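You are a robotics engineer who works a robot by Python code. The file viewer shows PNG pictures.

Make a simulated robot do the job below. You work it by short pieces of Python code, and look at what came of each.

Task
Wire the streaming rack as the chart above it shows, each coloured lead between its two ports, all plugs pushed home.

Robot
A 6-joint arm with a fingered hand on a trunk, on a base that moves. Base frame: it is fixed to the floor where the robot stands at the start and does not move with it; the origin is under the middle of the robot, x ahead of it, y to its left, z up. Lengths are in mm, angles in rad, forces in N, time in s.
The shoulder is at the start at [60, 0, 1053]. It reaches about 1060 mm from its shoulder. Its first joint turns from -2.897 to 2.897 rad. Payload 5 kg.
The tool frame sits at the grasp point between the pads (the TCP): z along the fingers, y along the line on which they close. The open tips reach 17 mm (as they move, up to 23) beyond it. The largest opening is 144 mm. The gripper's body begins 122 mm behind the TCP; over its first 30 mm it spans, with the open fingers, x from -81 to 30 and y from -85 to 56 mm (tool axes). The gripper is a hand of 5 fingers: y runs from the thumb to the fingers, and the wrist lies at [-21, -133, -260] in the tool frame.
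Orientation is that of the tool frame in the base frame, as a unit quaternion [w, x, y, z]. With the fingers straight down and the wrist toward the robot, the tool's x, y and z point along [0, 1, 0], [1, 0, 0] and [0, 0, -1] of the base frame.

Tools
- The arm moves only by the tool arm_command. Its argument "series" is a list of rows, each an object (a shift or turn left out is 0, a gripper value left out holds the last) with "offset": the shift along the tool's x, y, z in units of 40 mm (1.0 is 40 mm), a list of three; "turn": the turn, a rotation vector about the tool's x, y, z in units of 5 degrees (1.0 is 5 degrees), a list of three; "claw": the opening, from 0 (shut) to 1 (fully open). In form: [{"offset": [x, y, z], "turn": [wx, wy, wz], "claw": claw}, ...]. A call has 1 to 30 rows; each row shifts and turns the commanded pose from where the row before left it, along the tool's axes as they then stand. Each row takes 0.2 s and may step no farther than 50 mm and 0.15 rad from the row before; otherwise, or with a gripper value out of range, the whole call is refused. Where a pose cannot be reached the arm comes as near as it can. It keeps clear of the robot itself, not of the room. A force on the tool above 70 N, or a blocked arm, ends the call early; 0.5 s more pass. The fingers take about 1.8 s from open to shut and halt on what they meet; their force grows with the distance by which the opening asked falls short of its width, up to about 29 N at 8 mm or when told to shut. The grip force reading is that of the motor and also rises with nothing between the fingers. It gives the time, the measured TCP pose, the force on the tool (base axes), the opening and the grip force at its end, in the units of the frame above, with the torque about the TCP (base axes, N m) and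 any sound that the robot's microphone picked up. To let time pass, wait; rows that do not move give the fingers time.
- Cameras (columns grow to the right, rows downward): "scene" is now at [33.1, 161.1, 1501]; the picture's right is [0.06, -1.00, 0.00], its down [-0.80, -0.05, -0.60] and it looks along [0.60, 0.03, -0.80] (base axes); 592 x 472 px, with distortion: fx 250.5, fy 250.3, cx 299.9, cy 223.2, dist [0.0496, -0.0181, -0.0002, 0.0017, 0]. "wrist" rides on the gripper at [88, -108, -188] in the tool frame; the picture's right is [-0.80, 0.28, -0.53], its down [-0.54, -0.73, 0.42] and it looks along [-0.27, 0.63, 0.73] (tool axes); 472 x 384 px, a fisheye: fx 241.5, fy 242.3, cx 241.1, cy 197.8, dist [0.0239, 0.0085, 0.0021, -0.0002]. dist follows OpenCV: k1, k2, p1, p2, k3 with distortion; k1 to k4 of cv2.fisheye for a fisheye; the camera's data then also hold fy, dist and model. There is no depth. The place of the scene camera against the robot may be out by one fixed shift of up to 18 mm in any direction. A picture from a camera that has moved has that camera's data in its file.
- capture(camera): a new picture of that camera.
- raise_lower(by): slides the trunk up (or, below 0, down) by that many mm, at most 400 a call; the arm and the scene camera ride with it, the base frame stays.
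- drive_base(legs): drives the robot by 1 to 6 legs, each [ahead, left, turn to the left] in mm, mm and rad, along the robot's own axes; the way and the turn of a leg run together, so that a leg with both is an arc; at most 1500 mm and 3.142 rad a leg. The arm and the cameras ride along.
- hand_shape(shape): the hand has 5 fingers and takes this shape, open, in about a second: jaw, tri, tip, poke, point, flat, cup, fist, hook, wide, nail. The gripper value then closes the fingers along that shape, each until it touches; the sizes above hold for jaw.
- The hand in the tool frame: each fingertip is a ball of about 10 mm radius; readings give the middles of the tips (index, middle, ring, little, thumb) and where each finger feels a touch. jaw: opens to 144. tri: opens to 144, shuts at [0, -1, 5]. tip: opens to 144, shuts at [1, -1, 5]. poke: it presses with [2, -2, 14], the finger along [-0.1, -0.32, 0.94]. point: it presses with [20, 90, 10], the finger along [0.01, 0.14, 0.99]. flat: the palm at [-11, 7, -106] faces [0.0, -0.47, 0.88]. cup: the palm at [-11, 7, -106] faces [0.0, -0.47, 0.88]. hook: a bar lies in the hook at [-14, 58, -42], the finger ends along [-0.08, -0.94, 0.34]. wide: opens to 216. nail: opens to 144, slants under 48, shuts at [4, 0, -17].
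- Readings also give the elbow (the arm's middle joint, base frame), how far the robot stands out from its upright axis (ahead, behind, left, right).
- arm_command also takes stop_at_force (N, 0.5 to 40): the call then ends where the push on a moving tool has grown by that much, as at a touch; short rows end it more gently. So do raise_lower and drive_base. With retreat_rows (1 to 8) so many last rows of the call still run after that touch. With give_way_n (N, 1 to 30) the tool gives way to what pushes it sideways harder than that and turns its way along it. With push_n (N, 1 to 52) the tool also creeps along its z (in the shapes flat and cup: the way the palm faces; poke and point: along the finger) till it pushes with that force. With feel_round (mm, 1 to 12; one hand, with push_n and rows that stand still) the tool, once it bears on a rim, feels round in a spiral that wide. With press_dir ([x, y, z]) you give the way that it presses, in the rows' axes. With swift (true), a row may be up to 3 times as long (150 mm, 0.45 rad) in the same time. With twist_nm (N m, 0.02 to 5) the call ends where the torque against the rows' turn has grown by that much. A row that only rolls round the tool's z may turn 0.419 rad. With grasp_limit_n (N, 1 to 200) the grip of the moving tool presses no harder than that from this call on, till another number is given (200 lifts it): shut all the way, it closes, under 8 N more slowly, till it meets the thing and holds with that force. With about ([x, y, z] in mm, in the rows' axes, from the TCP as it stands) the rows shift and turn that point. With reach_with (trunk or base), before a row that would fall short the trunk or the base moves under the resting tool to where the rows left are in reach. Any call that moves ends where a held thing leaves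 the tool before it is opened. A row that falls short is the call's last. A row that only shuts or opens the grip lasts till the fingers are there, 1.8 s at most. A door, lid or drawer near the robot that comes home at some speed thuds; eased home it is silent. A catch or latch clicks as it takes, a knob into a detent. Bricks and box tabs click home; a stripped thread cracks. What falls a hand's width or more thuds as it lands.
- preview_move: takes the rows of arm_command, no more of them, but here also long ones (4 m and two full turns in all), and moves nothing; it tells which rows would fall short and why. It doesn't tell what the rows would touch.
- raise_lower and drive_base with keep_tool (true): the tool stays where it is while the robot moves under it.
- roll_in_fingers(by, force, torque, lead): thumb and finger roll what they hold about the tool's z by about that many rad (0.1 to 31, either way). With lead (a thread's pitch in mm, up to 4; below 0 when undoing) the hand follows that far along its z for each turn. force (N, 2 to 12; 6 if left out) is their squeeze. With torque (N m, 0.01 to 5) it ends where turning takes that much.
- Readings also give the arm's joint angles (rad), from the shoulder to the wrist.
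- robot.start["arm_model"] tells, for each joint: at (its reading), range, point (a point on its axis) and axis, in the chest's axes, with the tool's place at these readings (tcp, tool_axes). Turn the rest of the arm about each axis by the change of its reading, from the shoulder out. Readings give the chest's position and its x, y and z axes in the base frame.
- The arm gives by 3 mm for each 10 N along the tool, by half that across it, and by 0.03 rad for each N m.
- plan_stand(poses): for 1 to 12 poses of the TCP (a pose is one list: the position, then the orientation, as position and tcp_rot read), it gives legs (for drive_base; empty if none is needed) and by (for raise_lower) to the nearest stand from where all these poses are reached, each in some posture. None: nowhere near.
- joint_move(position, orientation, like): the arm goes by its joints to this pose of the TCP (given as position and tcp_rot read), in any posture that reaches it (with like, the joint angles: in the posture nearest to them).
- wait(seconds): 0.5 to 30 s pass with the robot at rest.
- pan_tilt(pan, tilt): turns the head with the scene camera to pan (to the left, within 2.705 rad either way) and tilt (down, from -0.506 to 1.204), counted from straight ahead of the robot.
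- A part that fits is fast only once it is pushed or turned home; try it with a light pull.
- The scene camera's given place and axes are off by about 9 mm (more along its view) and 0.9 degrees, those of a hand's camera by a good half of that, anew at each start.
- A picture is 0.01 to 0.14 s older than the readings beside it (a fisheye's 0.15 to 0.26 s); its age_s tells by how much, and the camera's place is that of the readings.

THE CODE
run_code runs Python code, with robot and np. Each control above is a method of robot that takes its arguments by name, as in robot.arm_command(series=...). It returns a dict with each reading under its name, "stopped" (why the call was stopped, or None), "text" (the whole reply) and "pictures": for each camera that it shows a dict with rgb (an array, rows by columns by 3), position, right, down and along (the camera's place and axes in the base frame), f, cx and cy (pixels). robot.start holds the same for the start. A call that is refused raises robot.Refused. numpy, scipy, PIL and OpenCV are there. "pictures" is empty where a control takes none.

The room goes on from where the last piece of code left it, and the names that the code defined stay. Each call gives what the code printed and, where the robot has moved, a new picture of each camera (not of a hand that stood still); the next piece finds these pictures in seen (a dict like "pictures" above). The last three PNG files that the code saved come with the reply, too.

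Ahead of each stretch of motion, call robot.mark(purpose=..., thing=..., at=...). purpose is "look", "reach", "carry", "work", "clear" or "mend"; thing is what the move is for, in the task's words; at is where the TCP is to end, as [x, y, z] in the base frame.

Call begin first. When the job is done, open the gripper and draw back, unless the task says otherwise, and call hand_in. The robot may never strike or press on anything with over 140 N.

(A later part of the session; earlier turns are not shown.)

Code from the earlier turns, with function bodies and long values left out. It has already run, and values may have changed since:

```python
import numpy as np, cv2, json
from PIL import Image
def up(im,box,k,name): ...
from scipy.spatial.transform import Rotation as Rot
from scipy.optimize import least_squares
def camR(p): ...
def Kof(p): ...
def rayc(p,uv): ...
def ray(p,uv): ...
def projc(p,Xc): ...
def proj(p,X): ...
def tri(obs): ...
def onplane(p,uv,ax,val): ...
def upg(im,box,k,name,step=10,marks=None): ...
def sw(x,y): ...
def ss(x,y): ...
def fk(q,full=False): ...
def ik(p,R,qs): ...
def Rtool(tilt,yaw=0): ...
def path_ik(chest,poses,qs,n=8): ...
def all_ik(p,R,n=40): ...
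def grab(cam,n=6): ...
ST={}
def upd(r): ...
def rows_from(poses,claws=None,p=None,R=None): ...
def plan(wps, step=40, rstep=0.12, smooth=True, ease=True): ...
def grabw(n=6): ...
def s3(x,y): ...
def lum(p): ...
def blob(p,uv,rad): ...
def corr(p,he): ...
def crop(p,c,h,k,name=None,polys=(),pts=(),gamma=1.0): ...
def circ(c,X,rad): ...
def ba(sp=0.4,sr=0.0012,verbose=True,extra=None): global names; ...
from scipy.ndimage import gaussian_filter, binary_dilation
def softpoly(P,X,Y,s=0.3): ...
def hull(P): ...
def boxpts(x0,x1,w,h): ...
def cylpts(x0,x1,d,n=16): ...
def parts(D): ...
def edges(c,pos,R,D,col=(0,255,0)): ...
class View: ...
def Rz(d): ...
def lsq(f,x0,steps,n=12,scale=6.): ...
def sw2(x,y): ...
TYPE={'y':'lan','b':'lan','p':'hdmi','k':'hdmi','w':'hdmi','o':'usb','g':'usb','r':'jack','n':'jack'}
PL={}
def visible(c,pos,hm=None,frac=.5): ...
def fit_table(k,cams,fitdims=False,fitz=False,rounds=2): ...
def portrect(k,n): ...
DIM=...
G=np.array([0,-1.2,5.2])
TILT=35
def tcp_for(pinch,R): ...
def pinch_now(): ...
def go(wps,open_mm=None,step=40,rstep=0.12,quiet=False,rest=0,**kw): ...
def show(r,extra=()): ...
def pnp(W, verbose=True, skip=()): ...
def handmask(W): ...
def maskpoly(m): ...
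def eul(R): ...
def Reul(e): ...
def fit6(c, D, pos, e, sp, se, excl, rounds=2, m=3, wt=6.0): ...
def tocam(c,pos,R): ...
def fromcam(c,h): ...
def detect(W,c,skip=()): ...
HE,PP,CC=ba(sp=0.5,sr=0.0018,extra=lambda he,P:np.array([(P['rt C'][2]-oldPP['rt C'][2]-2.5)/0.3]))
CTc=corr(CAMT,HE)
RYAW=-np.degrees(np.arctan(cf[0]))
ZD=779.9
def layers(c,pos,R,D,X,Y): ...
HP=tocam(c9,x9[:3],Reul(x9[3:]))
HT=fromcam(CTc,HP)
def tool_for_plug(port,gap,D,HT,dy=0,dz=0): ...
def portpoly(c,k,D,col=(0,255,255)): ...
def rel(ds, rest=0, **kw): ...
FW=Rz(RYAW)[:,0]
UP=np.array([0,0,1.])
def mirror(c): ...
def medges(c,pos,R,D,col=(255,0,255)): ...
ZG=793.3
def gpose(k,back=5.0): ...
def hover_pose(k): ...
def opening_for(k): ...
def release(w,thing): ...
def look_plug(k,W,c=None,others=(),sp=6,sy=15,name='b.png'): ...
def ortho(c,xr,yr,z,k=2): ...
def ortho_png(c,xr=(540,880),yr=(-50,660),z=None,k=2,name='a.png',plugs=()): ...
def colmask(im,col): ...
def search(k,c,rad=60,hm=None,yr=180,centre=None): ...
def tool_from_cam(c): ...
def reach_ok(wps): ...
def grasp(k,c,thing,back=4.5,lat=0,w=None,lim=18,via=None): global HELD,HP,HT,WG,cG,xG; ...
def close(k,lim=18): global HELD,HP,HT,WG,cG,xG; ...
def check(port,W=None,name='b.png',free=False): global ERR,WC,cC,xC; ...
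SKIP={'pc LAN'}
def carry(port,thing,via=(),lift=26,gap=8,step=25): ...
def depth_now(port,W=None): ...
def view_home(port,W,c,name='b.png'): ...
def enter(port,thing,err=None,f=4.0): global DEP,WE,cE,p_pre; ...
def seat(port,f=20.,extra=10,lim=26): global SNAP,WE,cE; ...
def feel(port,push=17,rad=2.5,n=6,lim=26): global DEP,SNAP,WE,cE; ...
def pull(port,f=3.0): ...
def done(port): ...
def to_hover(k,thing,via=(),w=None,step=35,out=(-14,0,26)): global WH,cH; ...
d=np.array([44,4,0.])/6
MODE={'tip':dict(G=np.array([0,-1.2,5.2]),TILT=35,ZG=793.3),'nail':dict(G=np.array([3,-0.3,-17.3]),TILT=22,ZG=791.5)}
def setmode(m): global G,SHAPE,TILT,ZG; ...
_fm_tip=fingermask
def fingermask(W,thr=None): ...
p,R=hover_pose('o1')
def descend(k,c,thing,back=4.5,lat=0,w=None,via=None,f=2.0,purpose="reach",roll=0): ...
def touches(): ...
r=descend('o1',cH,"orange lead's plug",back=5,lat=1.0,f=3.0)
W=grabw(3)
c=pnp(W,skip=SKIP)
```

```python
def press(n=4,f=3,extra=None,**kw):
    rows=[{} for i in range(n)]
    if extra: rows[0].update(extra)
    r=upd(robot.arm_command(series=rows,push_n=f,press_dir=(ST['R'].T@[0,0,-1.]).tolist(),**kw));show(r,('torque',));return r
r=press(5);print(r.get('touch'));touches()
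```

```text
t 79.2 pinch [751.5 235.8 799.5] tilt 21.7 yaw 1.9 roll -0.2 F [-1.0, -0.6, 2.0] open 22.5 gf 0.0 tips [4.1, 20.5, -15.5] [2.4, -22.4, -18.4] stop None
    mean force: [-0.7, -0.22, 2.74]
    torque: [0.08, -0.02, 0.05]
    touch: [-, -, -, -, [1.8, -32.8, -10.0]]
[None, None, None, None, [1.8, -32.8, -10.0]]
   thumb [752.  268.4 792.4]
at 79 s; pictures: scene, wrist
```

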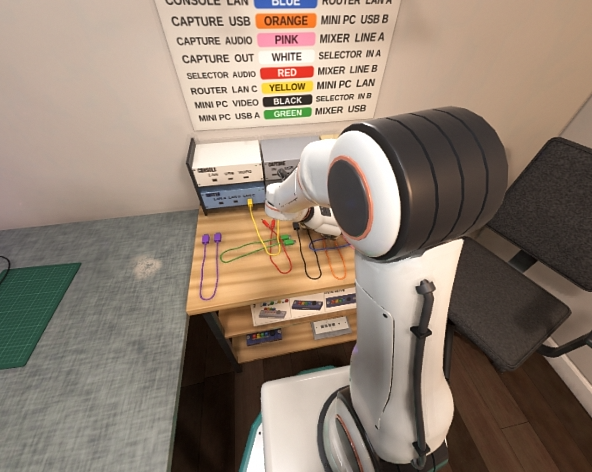

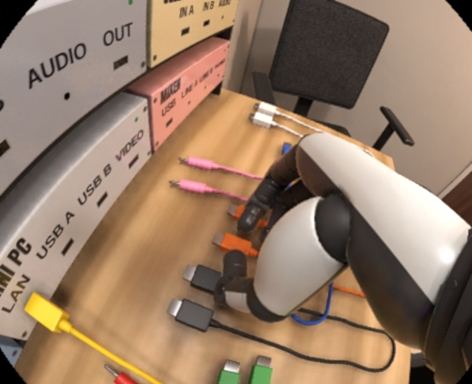

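```python
def shape(m,w):
    r=upd(robot.hand_shape(shape=m));setmode(m)
    r=upd(robot.arm_command(series=[{'claw':w/144}]));show(r)
def nudge(k,dist,thing,side=0,purpose="mend",tilt=20):
    P=PL[k];D=DIM[TYPE[k[0]]];A=Rz(P['yaw']);R=Rtool(tilt,P['yaw'])
    s=P['pos']+A@[-D['L']/2-17,0,0];s[2]=794.2
    e=s+A@[dist+6,side,0]
    robot.mark(purpose=purpose, thing=thing, at=tcp_for(e,R).round().tolist())
    go([(tcp_for(s+[0,0,12],R),R)],step=20,rest=1)
    r=go([(tcp_for(s,R),R)],step=4,stop_at_force=2.0)
    r=go([(tcp_for(e,R),R)],step=5,stop_at_force=3.0)
    return r
robot.mark(purpose="mend", thing="orange lead's plug", at=[730,236,835])
go([(ST['p']+[-4,0,25],ST['R'].copy()),(np.array([728,236,835.]),Rtool(20,2))],step=25,quiet=True)
shape('tip',3)
nudge('o1',48,"orange lead's plug, nudged clear of its neighbours",side=4)
W=grabw(3);c=pnp(W,skip=SKIP);crop(W,(225,255),(60,50),8,'a.png',gamma=.7);
```

```text
t 87.2 pinch [731.1 237.7 829.3] tilt 20.0 yaw 2.0 roll 0.1 F [-0.3, 0.2, 0.0] open 77.0 gf 0.1 tips [-0.8, 48.4, 5.9] [-0.5, -50.3, 4.1] stop None
    mean force: [-0.12, 0.06, -0.05]
t 89.0 pinch [726.2 235.2 805.7] tilt 20.0 yaw 2.0 roll 0.1 F [-0.5, -0.2, -0.3] open 36.5 gf 11.0 tips [0.9, 14.8, 5.9] [-0.3, -49.1, 3.7] stop None
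t 90.7 pinch [727.3 234.1 793. ] tilt 20.0 yaw 2.0 roll 0.1 F [0.3, 0.0, -0.3] open 5.1 gf 0.8 tips [2.2, 6.0, 4.4] [1.3, -10.3, 3.4] stop None
t 93.7 pinch [781.  240.9 795.4] tilt 19.9 yaw 1.9 roll -0.1 F [-0.1, -1.0, 0.3] open 2.1 gf 1.1 tips [1.6, 9.6, 5.1] [0.0, -11.2, 4.4] stop None
pnp n 12 shift px [1.56 1.18] d [-1.1779 -1.2595 -0.1886 -0.0013 -0.0009  0.0009] rms 0.12
at 94 s; pictures: scene, wrist, a.png
```

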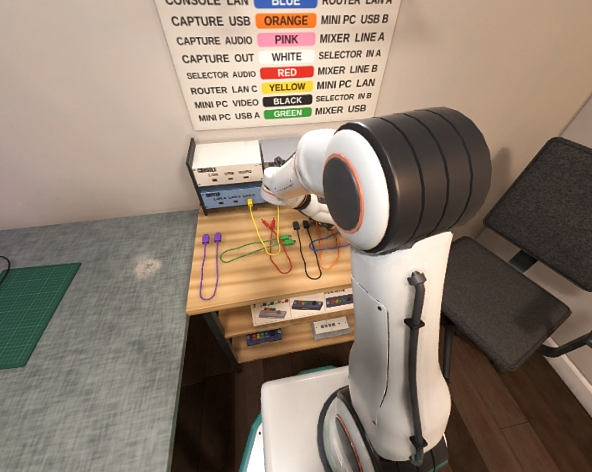

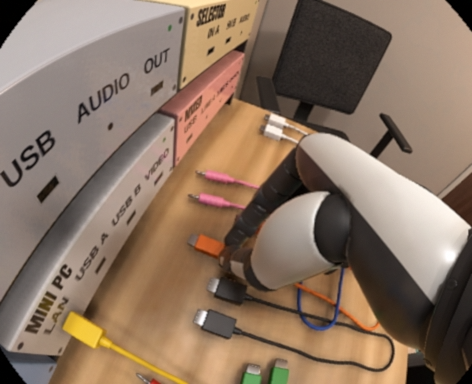

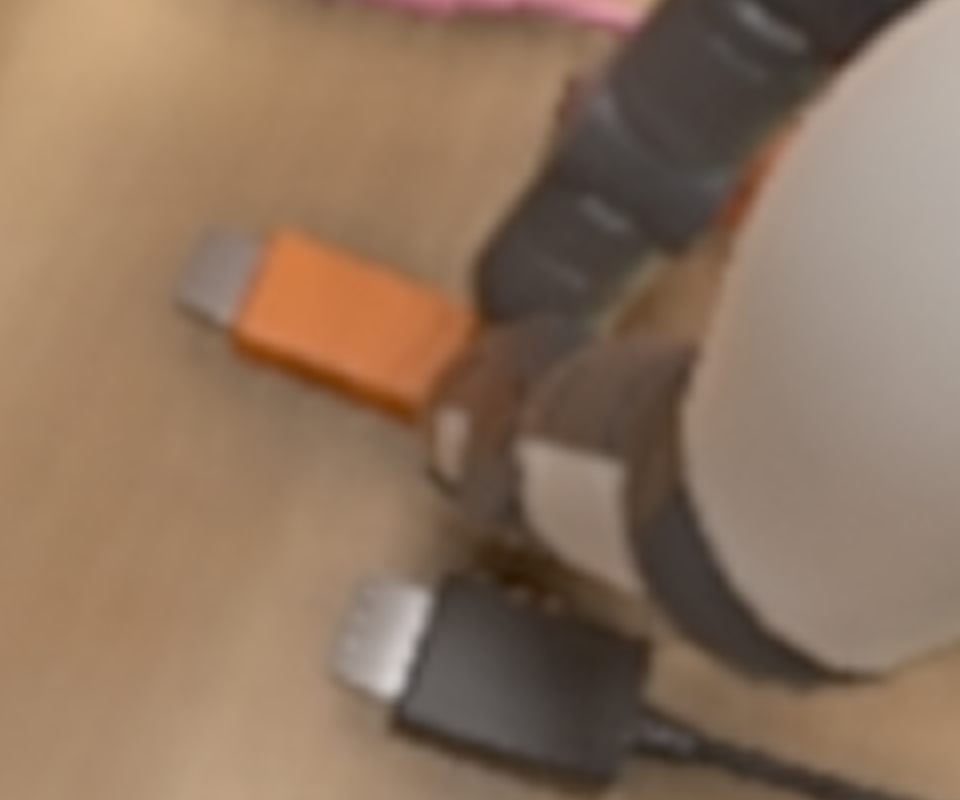

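```python
PL['o1']['pos']=np.array([800,241,ZD+4.]);search('o1',c,20,handmask(W),30);look_plug('o1',W,c)
robot.mark(purpose="mend", thing="orange lead's plug", at=[785,240,820])
go([(ST['p']+[-3,0,20],Rtool(22,PL['o1']['yaw']))],step=20,quiet=True)
shape('nail',22)
WH=grabw(3);cH=pnp(WH,skip=SKIP)
r=descend('o1',cH,"orange lead's plug",back=4.5,f=2.0);print(r.get('touch'));touches()
W=grabw(3);c=pnp(W,skip=SKIP);crop(W,(235,250),(50,50),8,'a.png',gamma=.6,polys=edges(c,PL['o1']['pos'],Rz(PL['o1']['yaw']),DIM['usb']));
```

```text
search o1 score 0.60 [805.  242.   -4.1]
o1 [804.7 243.7 783.9   2.6] moved [-0.3  1.7  0.   6.7] rms 3.4
t 98.8 pinch [771.2 238.5 836.9] tilt 21.8 yaw 2.5 roll 0.1 F [-0.1, 0.4, 0.3] open 21.7 gf 0.1 tips [3.7, 19.1, -16.8] [3.2, -21.1, -19.0] stop None
    mean force: [-0.09, -0.13, 0.05]
pnp n 13 shift px [ 0.13 -0.4 ] d [-0.186   0.0661  0.1895 -0.0013 -0.0006  0.0012] rms 0.18
ik err 0.0 margins [2.66 1.7  0.53 1.57 1.83 0.66] end [-0.2   0.36  0.    2.   -1.3   0.98  2.34]
t 102.2 pinch [799.6 243.5 792.1] tilt 22.0 yaw 2.5 roll -0.1 F [0.0, -0.5, 2.3] open 22.7 gf 0.1 tips [2.0, 22.4, -16.2] [2.0, -22.2, -18.2] stop stopped in row 11: the force on the tool changed by as much as was asked; the commanded pose now lies on the row's line, as far along as the tool got
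    touch: [-, -, -, -, [-3.6, -20.8, -10.3]]
    stopped in row 11: the force on the tool changed by as much as was asked; the commanded pose now lies on the row's line, as far along as the tool got
aim [800.2 243.5 791.5]
[None, None, None, None, [-3.6, -20.8, -10.3]]
   thumb [795.2 263.9 783.1]
pnp n 11 shift px [0.79 0.72] d [-0.6568 -0.4043 -0.1015  0.0005 -0.      0.001 ] rms 0.11
at 102 s; pictures: scene, wrist, b.png, a.png
```

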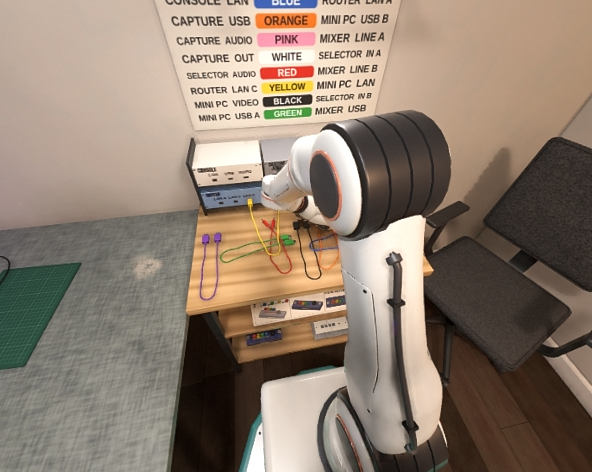

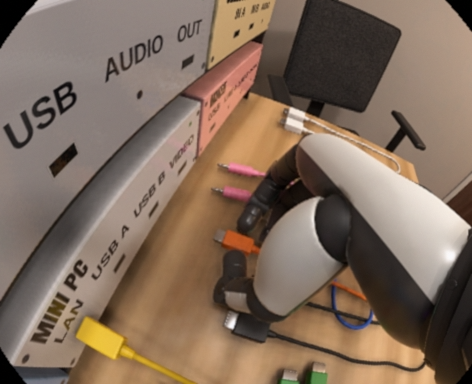

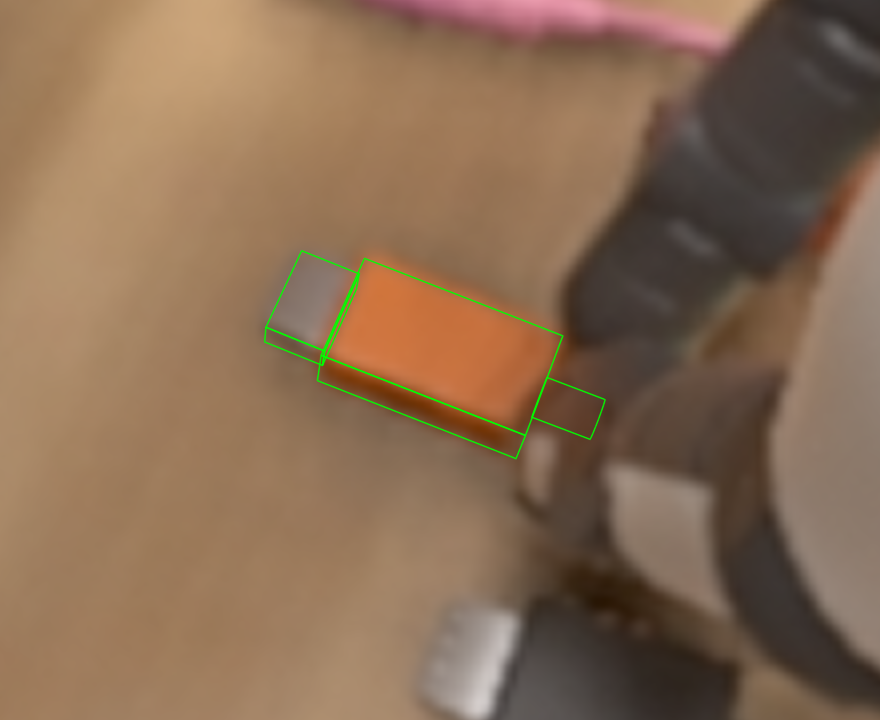

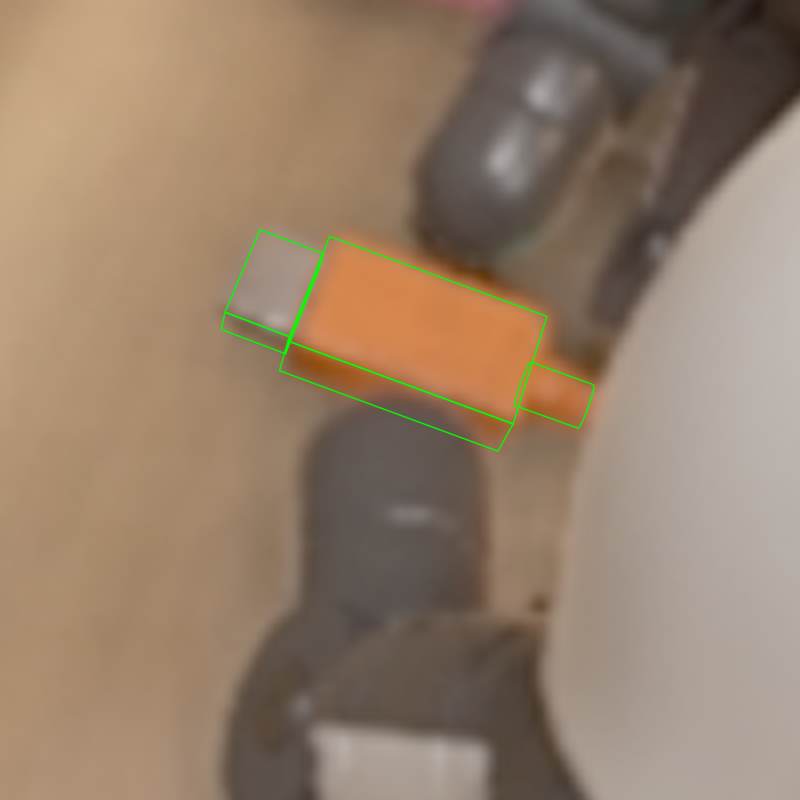

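```python
def measure_held(k,name='a.png'):
    global HP,HT,HELD,WG,cG,xG
    D=DIM[TYPE[k[0]]];WG=grabw(4);cG=pnp(WG,skip=SKIP)
    pt,Rt=tool_from_cam(cG);gc=pt+Rt@np.r_[G[0],-0.5,G[2]];ax=Rz(PL[k]['yaw']);p0=PL[k]['pos']+ax[:,1]*((gc-PL[k]['pos'])@ax[:,1])
    xG,e,_=fit6(cG,D,np.r_[p0[:2],ZD+D['H']/2],[PL[k]['yaw'],0,0],[3,3,.05],[5,.1,.1],handmask(WG))
    HP=tocam(cG,xG[:3],Reul(xG[3:]));HT=fromcam(CTc,HP);HELD=k
    print('held',xG.round(1),'rms %.1f'%e,'in tool',HT[0].round(1),'yaw vs hand %.1f'%(xG[3]-np.degrees(np.arctan2(Rt[0,1],-Rt[1,1]))))
    u=UC();Image.fromarray(np.hstack([crop(WG,u,(32,28),10,gamma=.7),crop(WG,u,(32,28),10,gamma=.7,polys=edges(cG,xG[:3],Reul(xG[3:]),D))])).save(name)
def UC(): return np.array([224,250]) if SHAPE=='tip' else np.array([234,243])
r=press(7,extra={'claw':0.0},grasp_limit_n=6);touches()
measure_held('o1')
```

```text
t 104.9 pinch [800.7 243.8 790.5] tilt 22.0 yaw 2.5 roll -0.1 F [-1.3, 0.6, 3.6] open 12.6 gf 6.1 tips [5.1, 15.2, -15.9] [4.0, -18.3, -19.2] stop None
    mean force: [-0.2, -0.11, 3.3]
    torque: [0.03, 0.04, -0.01]
    touch: [[3.8, 7.5, -15.7], -, -, -, [-0.2, -12.6, -14.2]]
   index [802.4 236.1 789.3]
   thumb [798.3 256.  786.4]
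pnp n 10 shift px [0.53 1.4 ] d [-0.3233 -0.8915 -0.2834  0.001  -0.0011  0.0019] rms 0.1
held [803.6 244.7 783.9   5.2  -0.   -0. ] rms 4.4 in tool [ 2.7 -0.3 -9.5] yaw vs hand 2.7
at 105 s; pictures: scene, wrist, a.png
```

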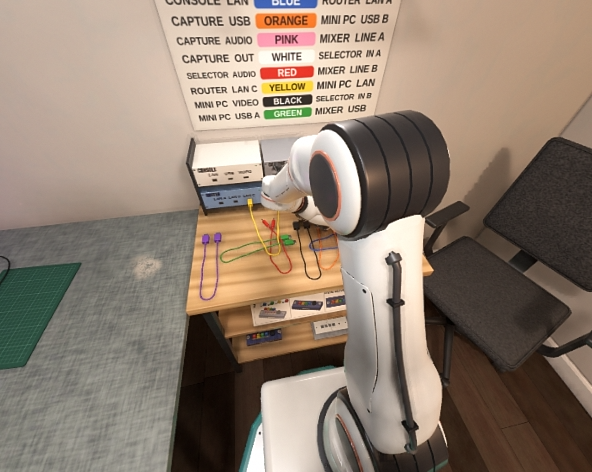

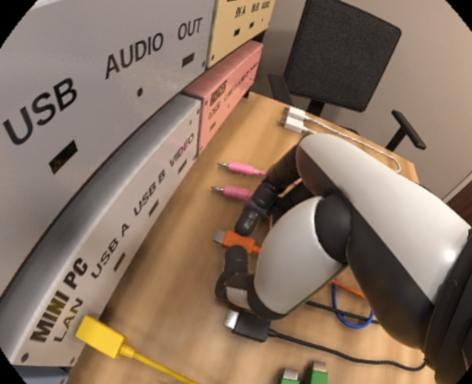

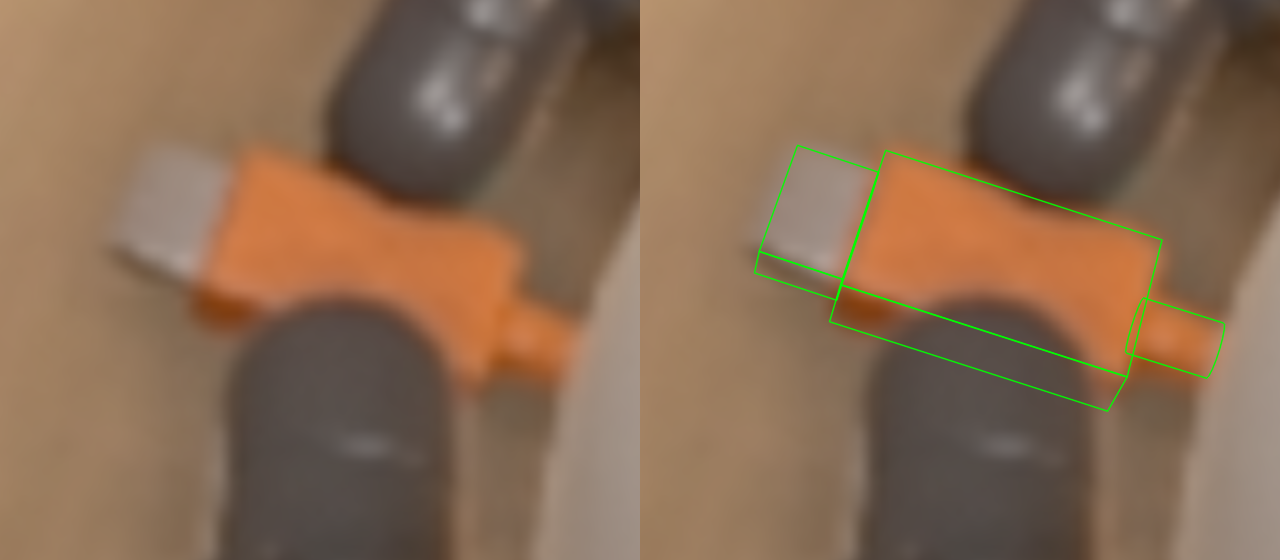

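```python
def pnp(W,verbose=True,skip=(),graze=0.09):
    c=corr(W,HE);hm=binary_dilation(handmask(W),iterations=6);obs=[]
    for k,X in PP.items():
        if k in skip or k in('mx A','mx PH','mx B') or not visible(c,X,hm): continue
        d=c['position']-X;dist=np.linalg.norm(d)
        if dist>520 or -(d@FW)/dist<graze: continue
        u0=proj(c,X)
        if min(u0[0],u0[1],471-u0[0],383-u0[1])<12: continue
        u=blob(c,u0+[.4,.6],3 if (k[0:2] in('s ','le') or 'AUD' in k) else max(4,2000/dist))
        if np.linalg.norm(u-u0)<3.5: obs.append((k,X,u,u-u0,-(d@FW)/dist))
    if len(obs)>=3:
        md=np.median([o[3] for o in obs],0);obs=[o for o in obs if np.linalg.norm(o[3]-md)<1.3]
    if len(obs)<3:
        if verbose: print('pnp: too few')
        return corr(W,HE+np.array([-.2,-.6,0,0,-.001,0]))
    X=np.array([o[1] for o in obs]);U=np.array([o[2] for o in obs]);sg=np.array([0.15 if o[4]>.25 else 0.3 for o in obs])[:,None]
    s=least_squares(lambda x:np.r_[((proj(corr(W,HE+x),X)-U)/sg).ravel(),x[:3]/0.7,x[3:]/0.002],np.zeros(6),loss='soft_l1',x_scale=[1,1,1,.003,.003,.003])
    if verbose: print('pnp n',len(obs),'shift px',md.round(2),'d',s.x[:3].round(1),(s.x[3:]*1e3).round(1),'rms',(np.sqrt(np.mean((proj(corr(W,HE+s.x),X)-U)**2))).round(2))
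    return corr(W,HE+s.x)
def check(port,W=None,name='b.png',free=False):
    global WC,cC,ERR,xC
    D=DIM[TYPE[HELD[0]]];WC=grabw(4) if W is None else W;cC=pnp(WC,skip=SKIP|{port})
    pp,Rp=fromcam(cC,HP);e0=eul(Rp)
    xC,e,_=fit6(cC,D,pp,e0,[2,2,.2],[4,.5,.5],handmask(WC))
    def nose(p,R): return Rz(RYAW).T@(p+R[:,0]*(D['L']/2+D['l'])-PP[port])
    n0,n1=nose(pp,Rp),nose(xC[:3],Reul(xC[3:]))
    print('nose rigid',n0.round(1),(e0-[RYAW,0,0]).round(1),' refit',n1.round(1),(xC[3:]-[RYAW,0,0]).round(1),'rms %.1f'%e)
    ERR=np.array([n1[0],(n0[1]+2*n1[1])/3,n0[2]]);u=UC()
    Image.fromarray(np.hstack([crop(WG,u,(26,26),9,gamma=.7),crop(WC,u-[6,0],(32,26),9,gamma=.7),crop(WC,u-[6,0],(32,26),9,gamma=.7,polys=edges(cC,pp,Rp,D)+portpoly(cC,port,D))])).save(name)
    return ERR
def view_home(port,W,c,name='b.png'):
    D=DIM[TYPE[HELD[0]]];home=PP[port]-FW*D['L']/2;E=edges(c,home,Rz(RYAW),{**D,'l':0.01});u=UC()-[4,0]
    Image.fromarray(np.hstack([crop(W,u,(32,28),10,gamma=.8),crop(W,u,(32,28),10,gamma=.8,polys=E)])).save(name)
def carry(port,thing,via=(),lift=26,gap=8,step=25,lim=None,back=18):
    D=DIM[TYPE[HELD[0]]];p,R=tool_for_plug(port,gap,D,HT)
    robot.mark(purpose="carry", thing=thing, at=p.round().tolist())
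    wps=([(ST['p']+[0,0,lift],ST['R'].copy())] if lift else [])+list(via)+[(p-FW*back+UP*2,R),(p,R)]
    if not reach_ok(wps): raise Exception('reach')
    r=go(wps,step=step,rest=3,**({} if lim is None else {'grasp_limit_n':lim}))
    return check(port)
carry('pc UB',"orange plug to MINI PC USB B",step=18,lim=10)
```

```text
ik err 0.0 margins [2.62 1.65 0.59 1.6  1.67 0.72] end [-0.24  0.41  0.    1.78 -1.22  1.19  2.17]
t 106.7 pinch [838.7 269.7 839.6] tilt 22.3 yaw -1.2 roll 0.0 F [0.1, -0.4, -0.6] open 10.1 gf 4.6 tips [4.3, 13.9, -14.8] [2.6, -17.9, -17.7] stop None
    mean force: [0.23, -0.28, -0.26]
    touch: [[4.1, 7.6, -15.1], -, -, -, [1.4, -9.2, -15.4]]
pnp n 3 shift px [1.61 0.39] d [-0.9 -0.3  0.4] [-0.1 -1.  -0. ] rms 0.1
nose rigid [-7.4 -1.  -0.9] [ 0.4  0.2 -0.1]  refit [-7.5 -0.5 -1. ] [-0.9  0.2 -0.3] rms 5.9
at 107 s; pictures: scene, wrist, b.png
```

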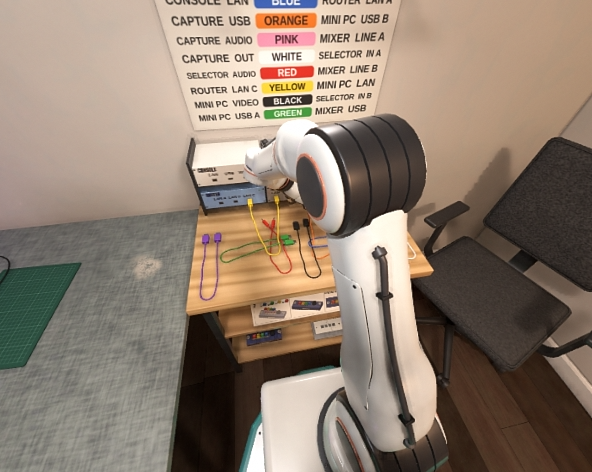

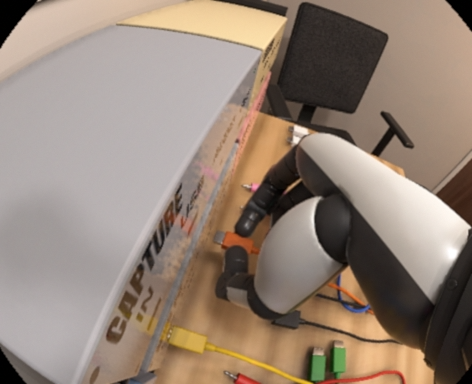

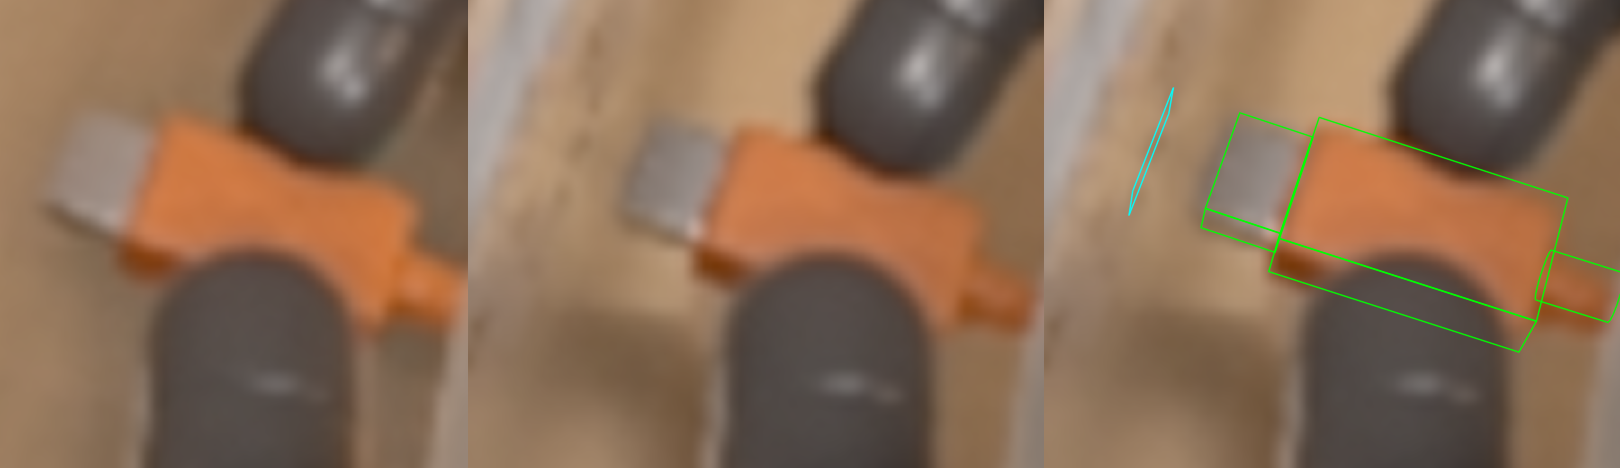

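```python
d=enter('pc UB',"orange plug into MINI PC USB B",err=np.array([-7.5,-0.4,-0.9]),f=3.0)
```

```text
t 108.8 pinch [848.1 272.3 840.5] tilt 22.3 yaw -1.2 roll 0.0 F [-0.8, -0.2, 0.0] open 11.1 gf 6.6 tips [5.0, 14.7, -15.8] [2.6, -17.9, -17.7] stop stopped in row 7: the force on the tool changed by as much as was asked; the commanded pose now lies on the row's line, as far along as the tool got
    touch: [[2.9, 7.4, -13.7], -, -, -, [2.7, -8.6, -15.3]]
    stopped in row 7: the force on the tool changed by as much as was asked; the commanded pose now lies on the row's line, as far along as the tool got
nose [ 0.6  0.2 -1.2] by readings 1.9
at 109 s; pictures: scene, wrist, b.png
```

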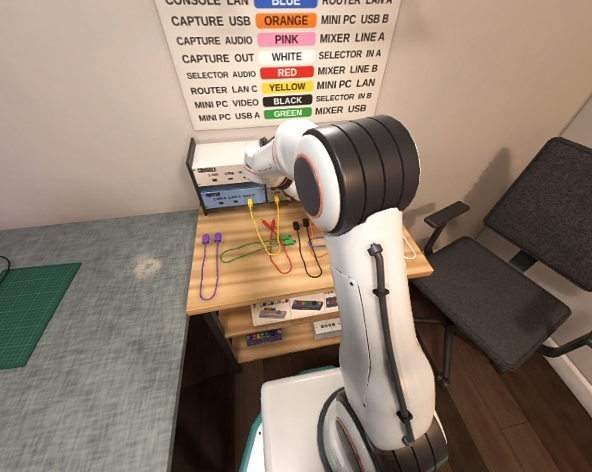

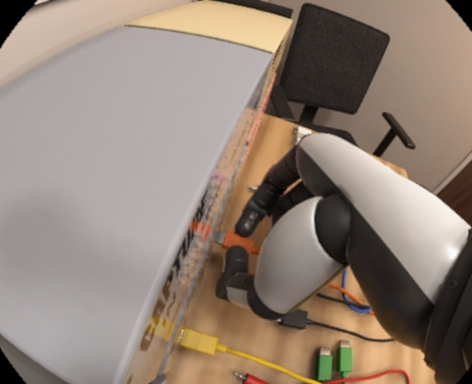

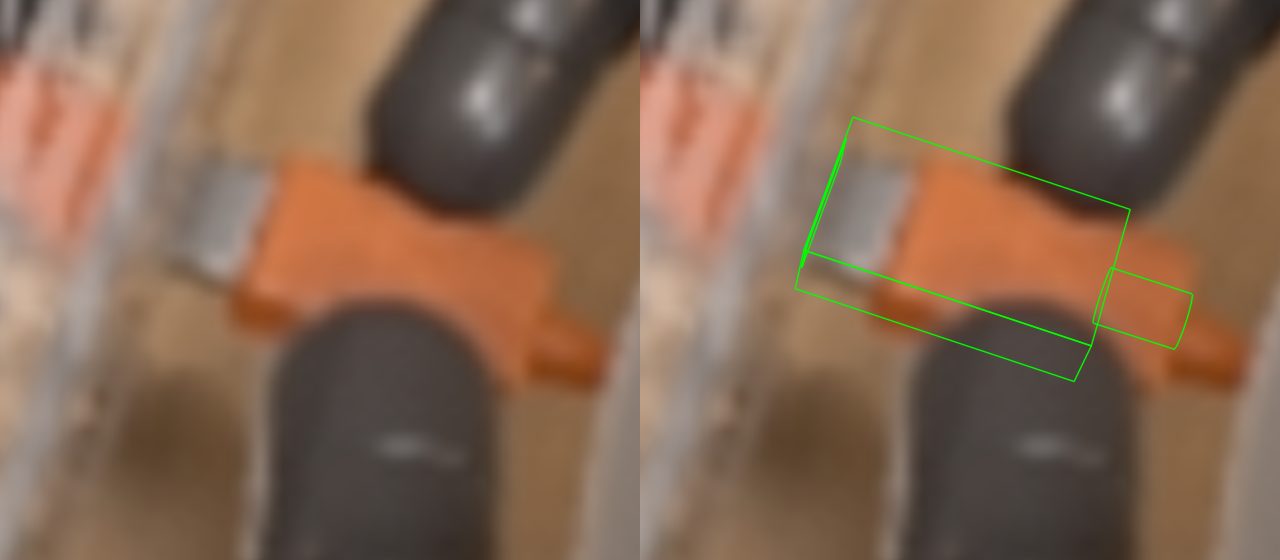

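```python
feel('pc UB',push=16,lim=22)
```

```text
t 114.5 pinch [857.  272.  842.2] tilt 30.1 yaw -2.2 roll -1.0 F [-5.4, 2.1, 1.4] open 9.4 gf 21.8 tips [5.4, 14.1, -16.5] [3.5, -16.3, -17.3] stop stopped in row 6: it sank and bears again, or is held from two sides; the commanded pose is now the measured one
    mean force: [-7.53, -0.39, 0.56]
    touch: [[0.8, 7.4, -9.1], -, -, -, [-0.7, -8.3, -9.6]]
    the tool went since the first touch: [11.2, -0.1, 3.9]
    heard: snap
    stopped in row 6: it sank and bears again, or is held from two sides; the commanded pose is now the measured one
nose [11.  -0.3  7. ] snap True
at 114 s; pictures: scene, wrist, b.png
```

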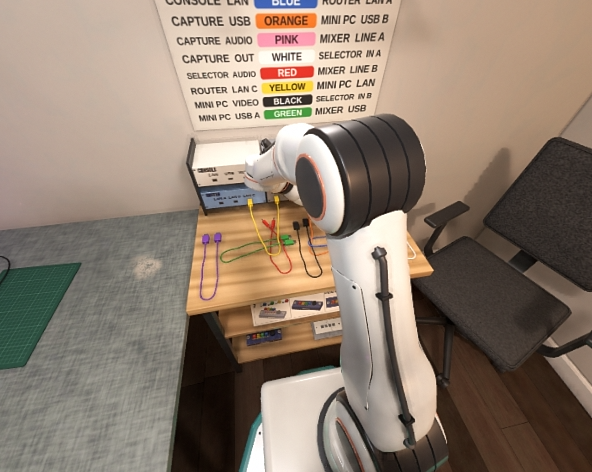

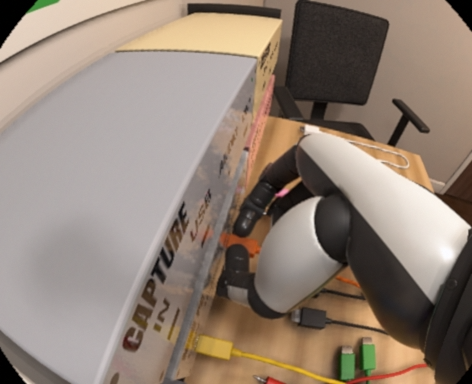

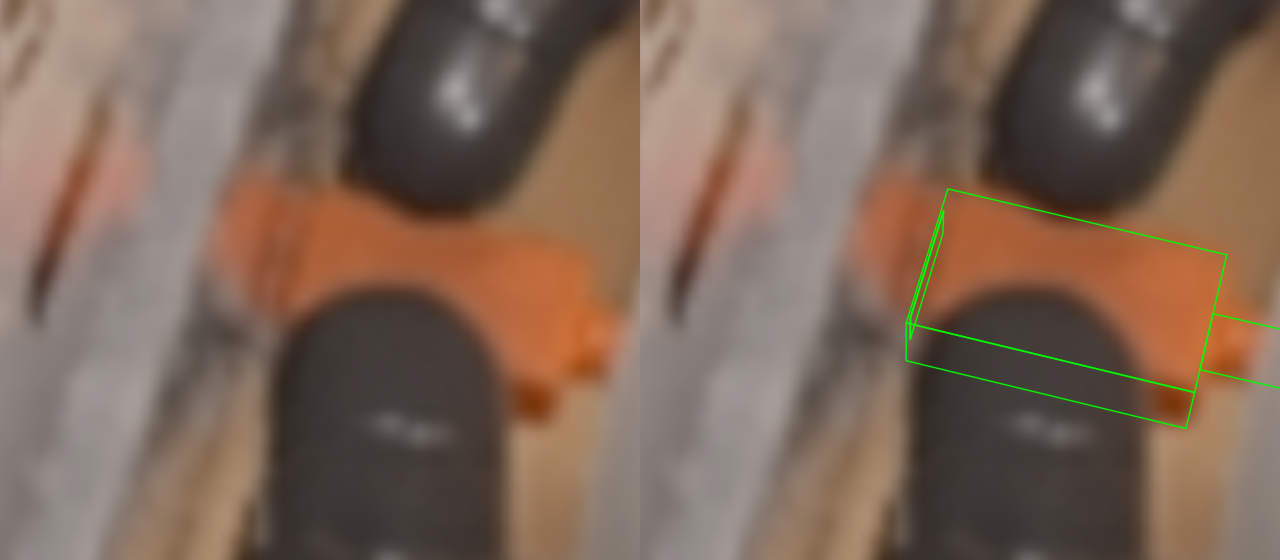

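```python
pull('pc UB');done('pc UB')
release(21,"orange plug in MINI PC USB B")
robot.mark(purpose="reach", thing="black lead's plug", at=[735,310,860])
go([(ST['p']+[-12,0,26],ST['R'].copy()),(np.array([790,300,885.]),Rtool(28,1)),(np.array([735,310,862.]),Rtool(28,1))],step=30,rest=3)
W=grabw(4);c=pnp(W,skip=SKIP);S=grab('scene',4)
ortho_png(c,plugs=list(PL));upg(W['rgb'],(0,0,472,384),3,'b.png',step=20)
```

```text
t 115.3 pinch [854.4 271.8 842.9] tilt 30.1 yaw -1.9 roll -1.0 F [2.7, 0.6, 1.2] open 8.6 gf 22.2 tips [5.4, 14.1, -16.5] [4.6, -17.4, -18.7] stop None
    mean force: [1.45, 0.59, 0.79]
    touch: [[2.4, 7.0, -10.3], -, -, -, [0.6, -9.4, -8.7]]
went back 2.6 of 4.2
t 116.8 pinch [853.7 271.9 843.4] tilt 29.9 yaw -2.1 roll -0.9 F [0.2, 0.1, -0.2] open 20.4 gf 0.1 tips [4.1, 20.6, -17.0] [2.5, -21.7, -17.4] stop None
    mean force: [0.97, 0.01, 0.22]
t 119.0 pinch [730.5 309.5 878.7] tilt 28.2 yaw 0.9 roll -0.5 F [-0.4, -0.1, 0.7] open 20.4 gf 0.3 tips [4.1, 20.6, -17.0] [2.5, -21.7, -17.4] stop None
    mean force: [-0.65, -0.06, -0.03]
pnp n 15 shift px [-0.07  1.21] d [ 0.5 -0.8 -0.1] [ 1.3 -1.5  1.4] rms 0.07
at 119 s; pictures: scene, wrist, a.png, b.png
```

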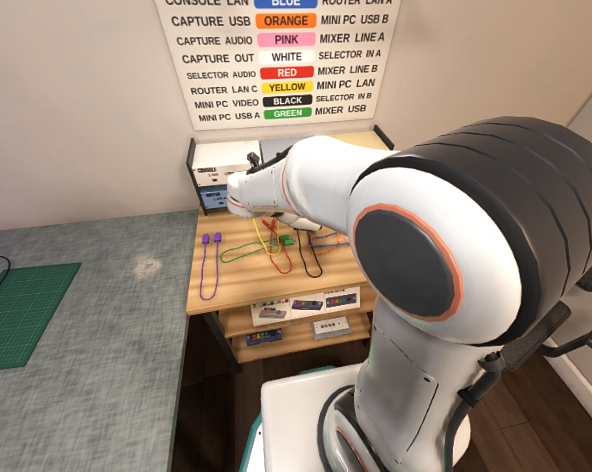

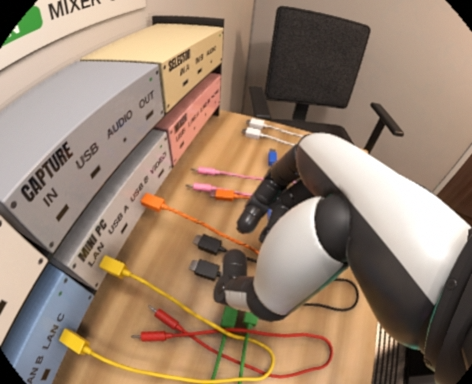

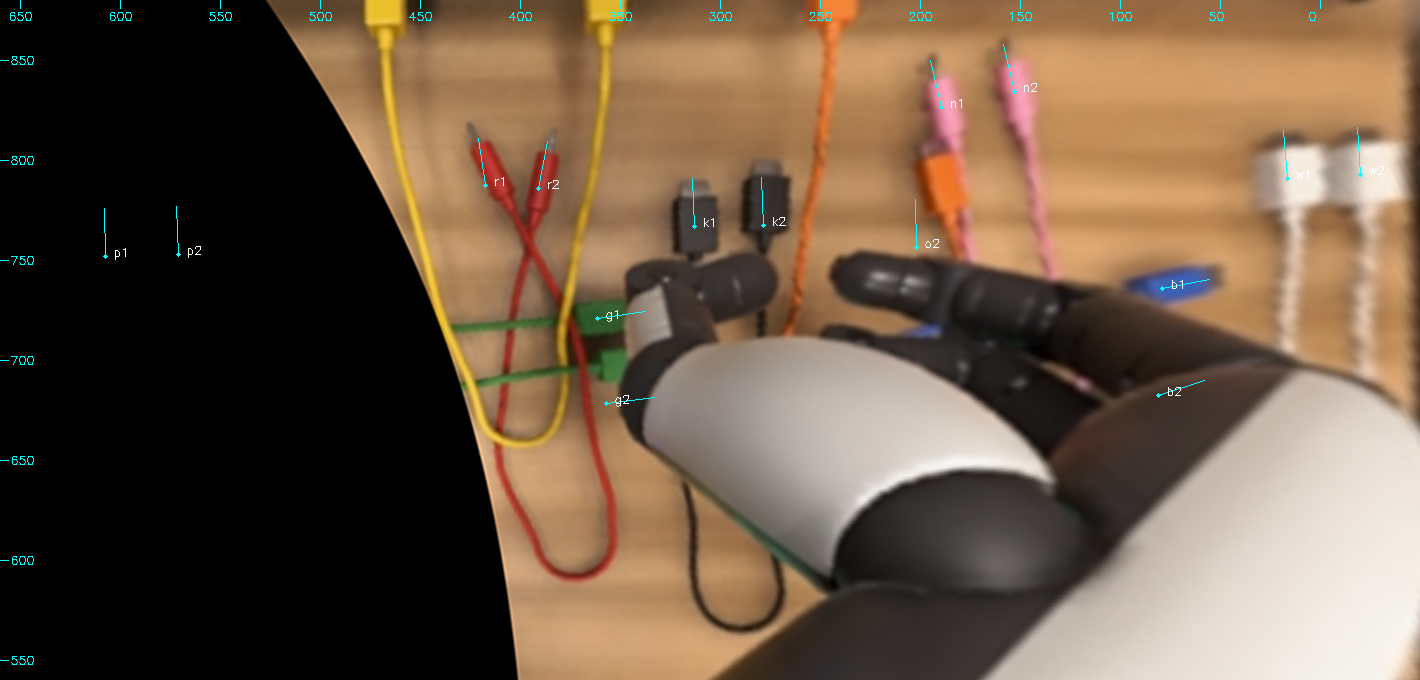

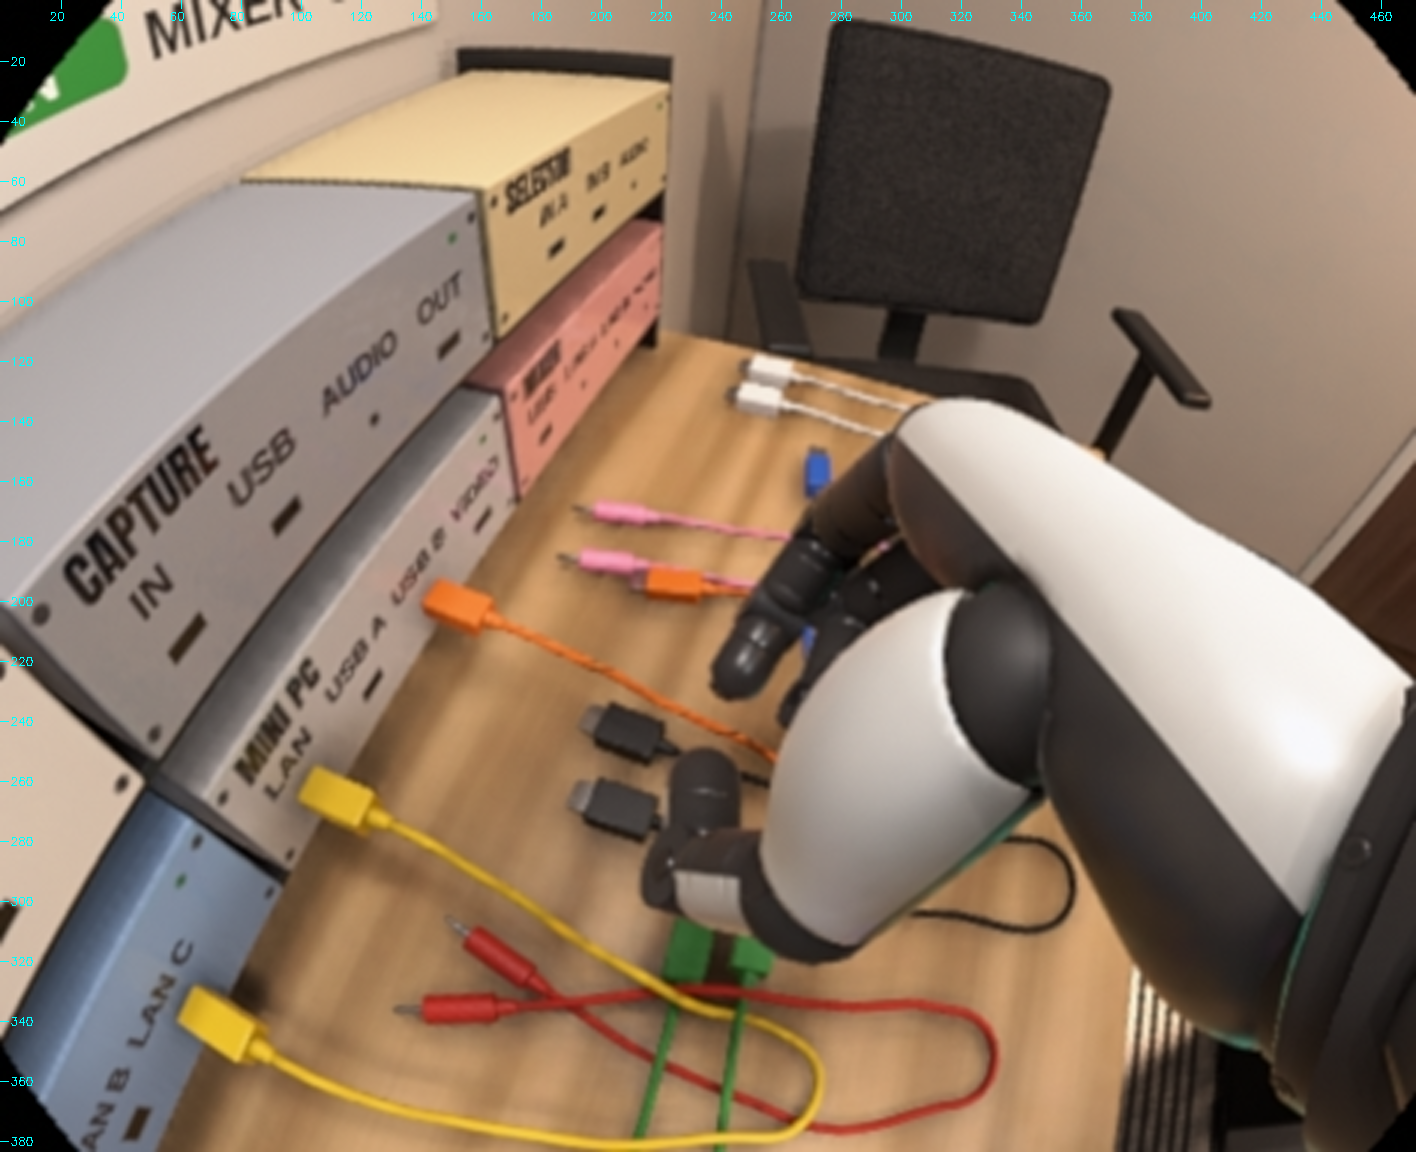

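```python
for k in ('k1','k2','r1','r2','o2','n1','n2'):
    search(k,c,45 if k=='o2' else 14,handmask(W),24)
look_plug('k2',W,c,others=('k1','r1','r2','o2','n1','n2'),name='a.png')
MODE['tip']['TILT']=32
def settle(w,n=6):
    for i in range(n):
        t=ST['r']['fingertips']
        if abs(ST['r']['opening']-w)<3.5 and abs(t[0][1]+t[4][1])<5 and ST['r']['grasp_force']<2: return
        r=upd(robot.wait(seconds=0.5))
    show(r)
robot.mark(purpose="reach", thing="black lead's plug", at=[740,311,822])
r=upd(robot.hand_shape(shape='tip'));setmode('tip')
r=upd(robot.arm_command(series=[{'claw':22/144}]))
to_hover('k1',"black lead's plug",out=None,step=14);settle(22)
WH=grabw(4);cH=pnp(WH,skip=SKIP);look_plug('k1',WH,cH,others=('k2',));show(ST['r'])
```

```text
search k1 score 0.74 [768.7 312.   -6.1]
search k2 score 0.69 [779.5 277.3  -5.1]
search r1 score 0.86 [795.2 414.   25.4]
search r2 score 0.88 [789.5 388.9 -15.1]
search o2 score 0.71 [787.1 192.7  17.6]
search n1 score 0.73 [826.1 189.4  12.9]
search n2 score 0.82 [834.3 153.8   9. ]
k2 [777.4 277.7 785.   -2.4] moved [-2.1  0.5 -0.   2.7] rms 5.0
k1 [767.2 312.9 785.    1.1] moved [-1.5  0.9 -0.   7.2] rms 5.4
r1 [794.4 413.9 785.2  26.7] moved [-0.8 -0.1 -0.   1.3] rms 3.9
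r2 [788.8 389.  785.2 -12. ] moved [-0.7  0.1 -0.   3.1] rms 4.1
o2 [788.3 189.6 783.9  15.5] moved [ 1.2 -3.1  0.  -2. ] rms 6.8
n1 [826.9 187.7 785.2  15.4] moved [ 0.7 -1.7 -0.   2.6] rms 5.9
n2 [834.6 150.  785.2   9.4] moved [ 0.3 -3.8  0.   0.5] rms 6.3
ik err 0.0 margins [2.45 1.62 0.35 1.46 1.77 0.36] end [-0.42  0.15  0.    2.22 -1.4   1.1   2.64]
t 124.3 pinch [740.5 312.  818.6] tilt 31.8 yaw 1.2 roll 0.5 F [-1.1, -0.4, 0.1] open 20.3 gf 0.0 tips [1.0, 19.6, 5.3] [0.2, -22.1, 4.7] stop None
    mean force: [-0.17, 0.06, -0.37]
pnp n 15 shift px [0.43 0.53] d [-0.2 -0.6  0.5] [ 0.6 -2.7  0.5] rms 0.07
pnp n 15 shift px [0.44 0.51] d [-0.1 -0.6  0.5] [ 0.6 -2.7  0.5] rms 0.07
k1 [766.9 313.  785.1   0.9] moved [-0.3  0.2  0.  -0.2] rms 3.5
k2 [777.2 277.8 785.   -1.9] moved [-0.2  0.1 -0.   0.5] rms 4.8
t 124.3 pinch [740.5 312.  818.6] tilt 31.8 yaw 1.2 roll 0.5 F [-1.1, -0.4, 0.1] open 20.3 gf 0.0 tips [1.0, 19.6, 5.3] [0.2, -22.1, 4.7] stop None
    mean force: [-0.17, 0.06, -0.37]
at 124 s; pictures: scene, wrist, a.png, b.png
```

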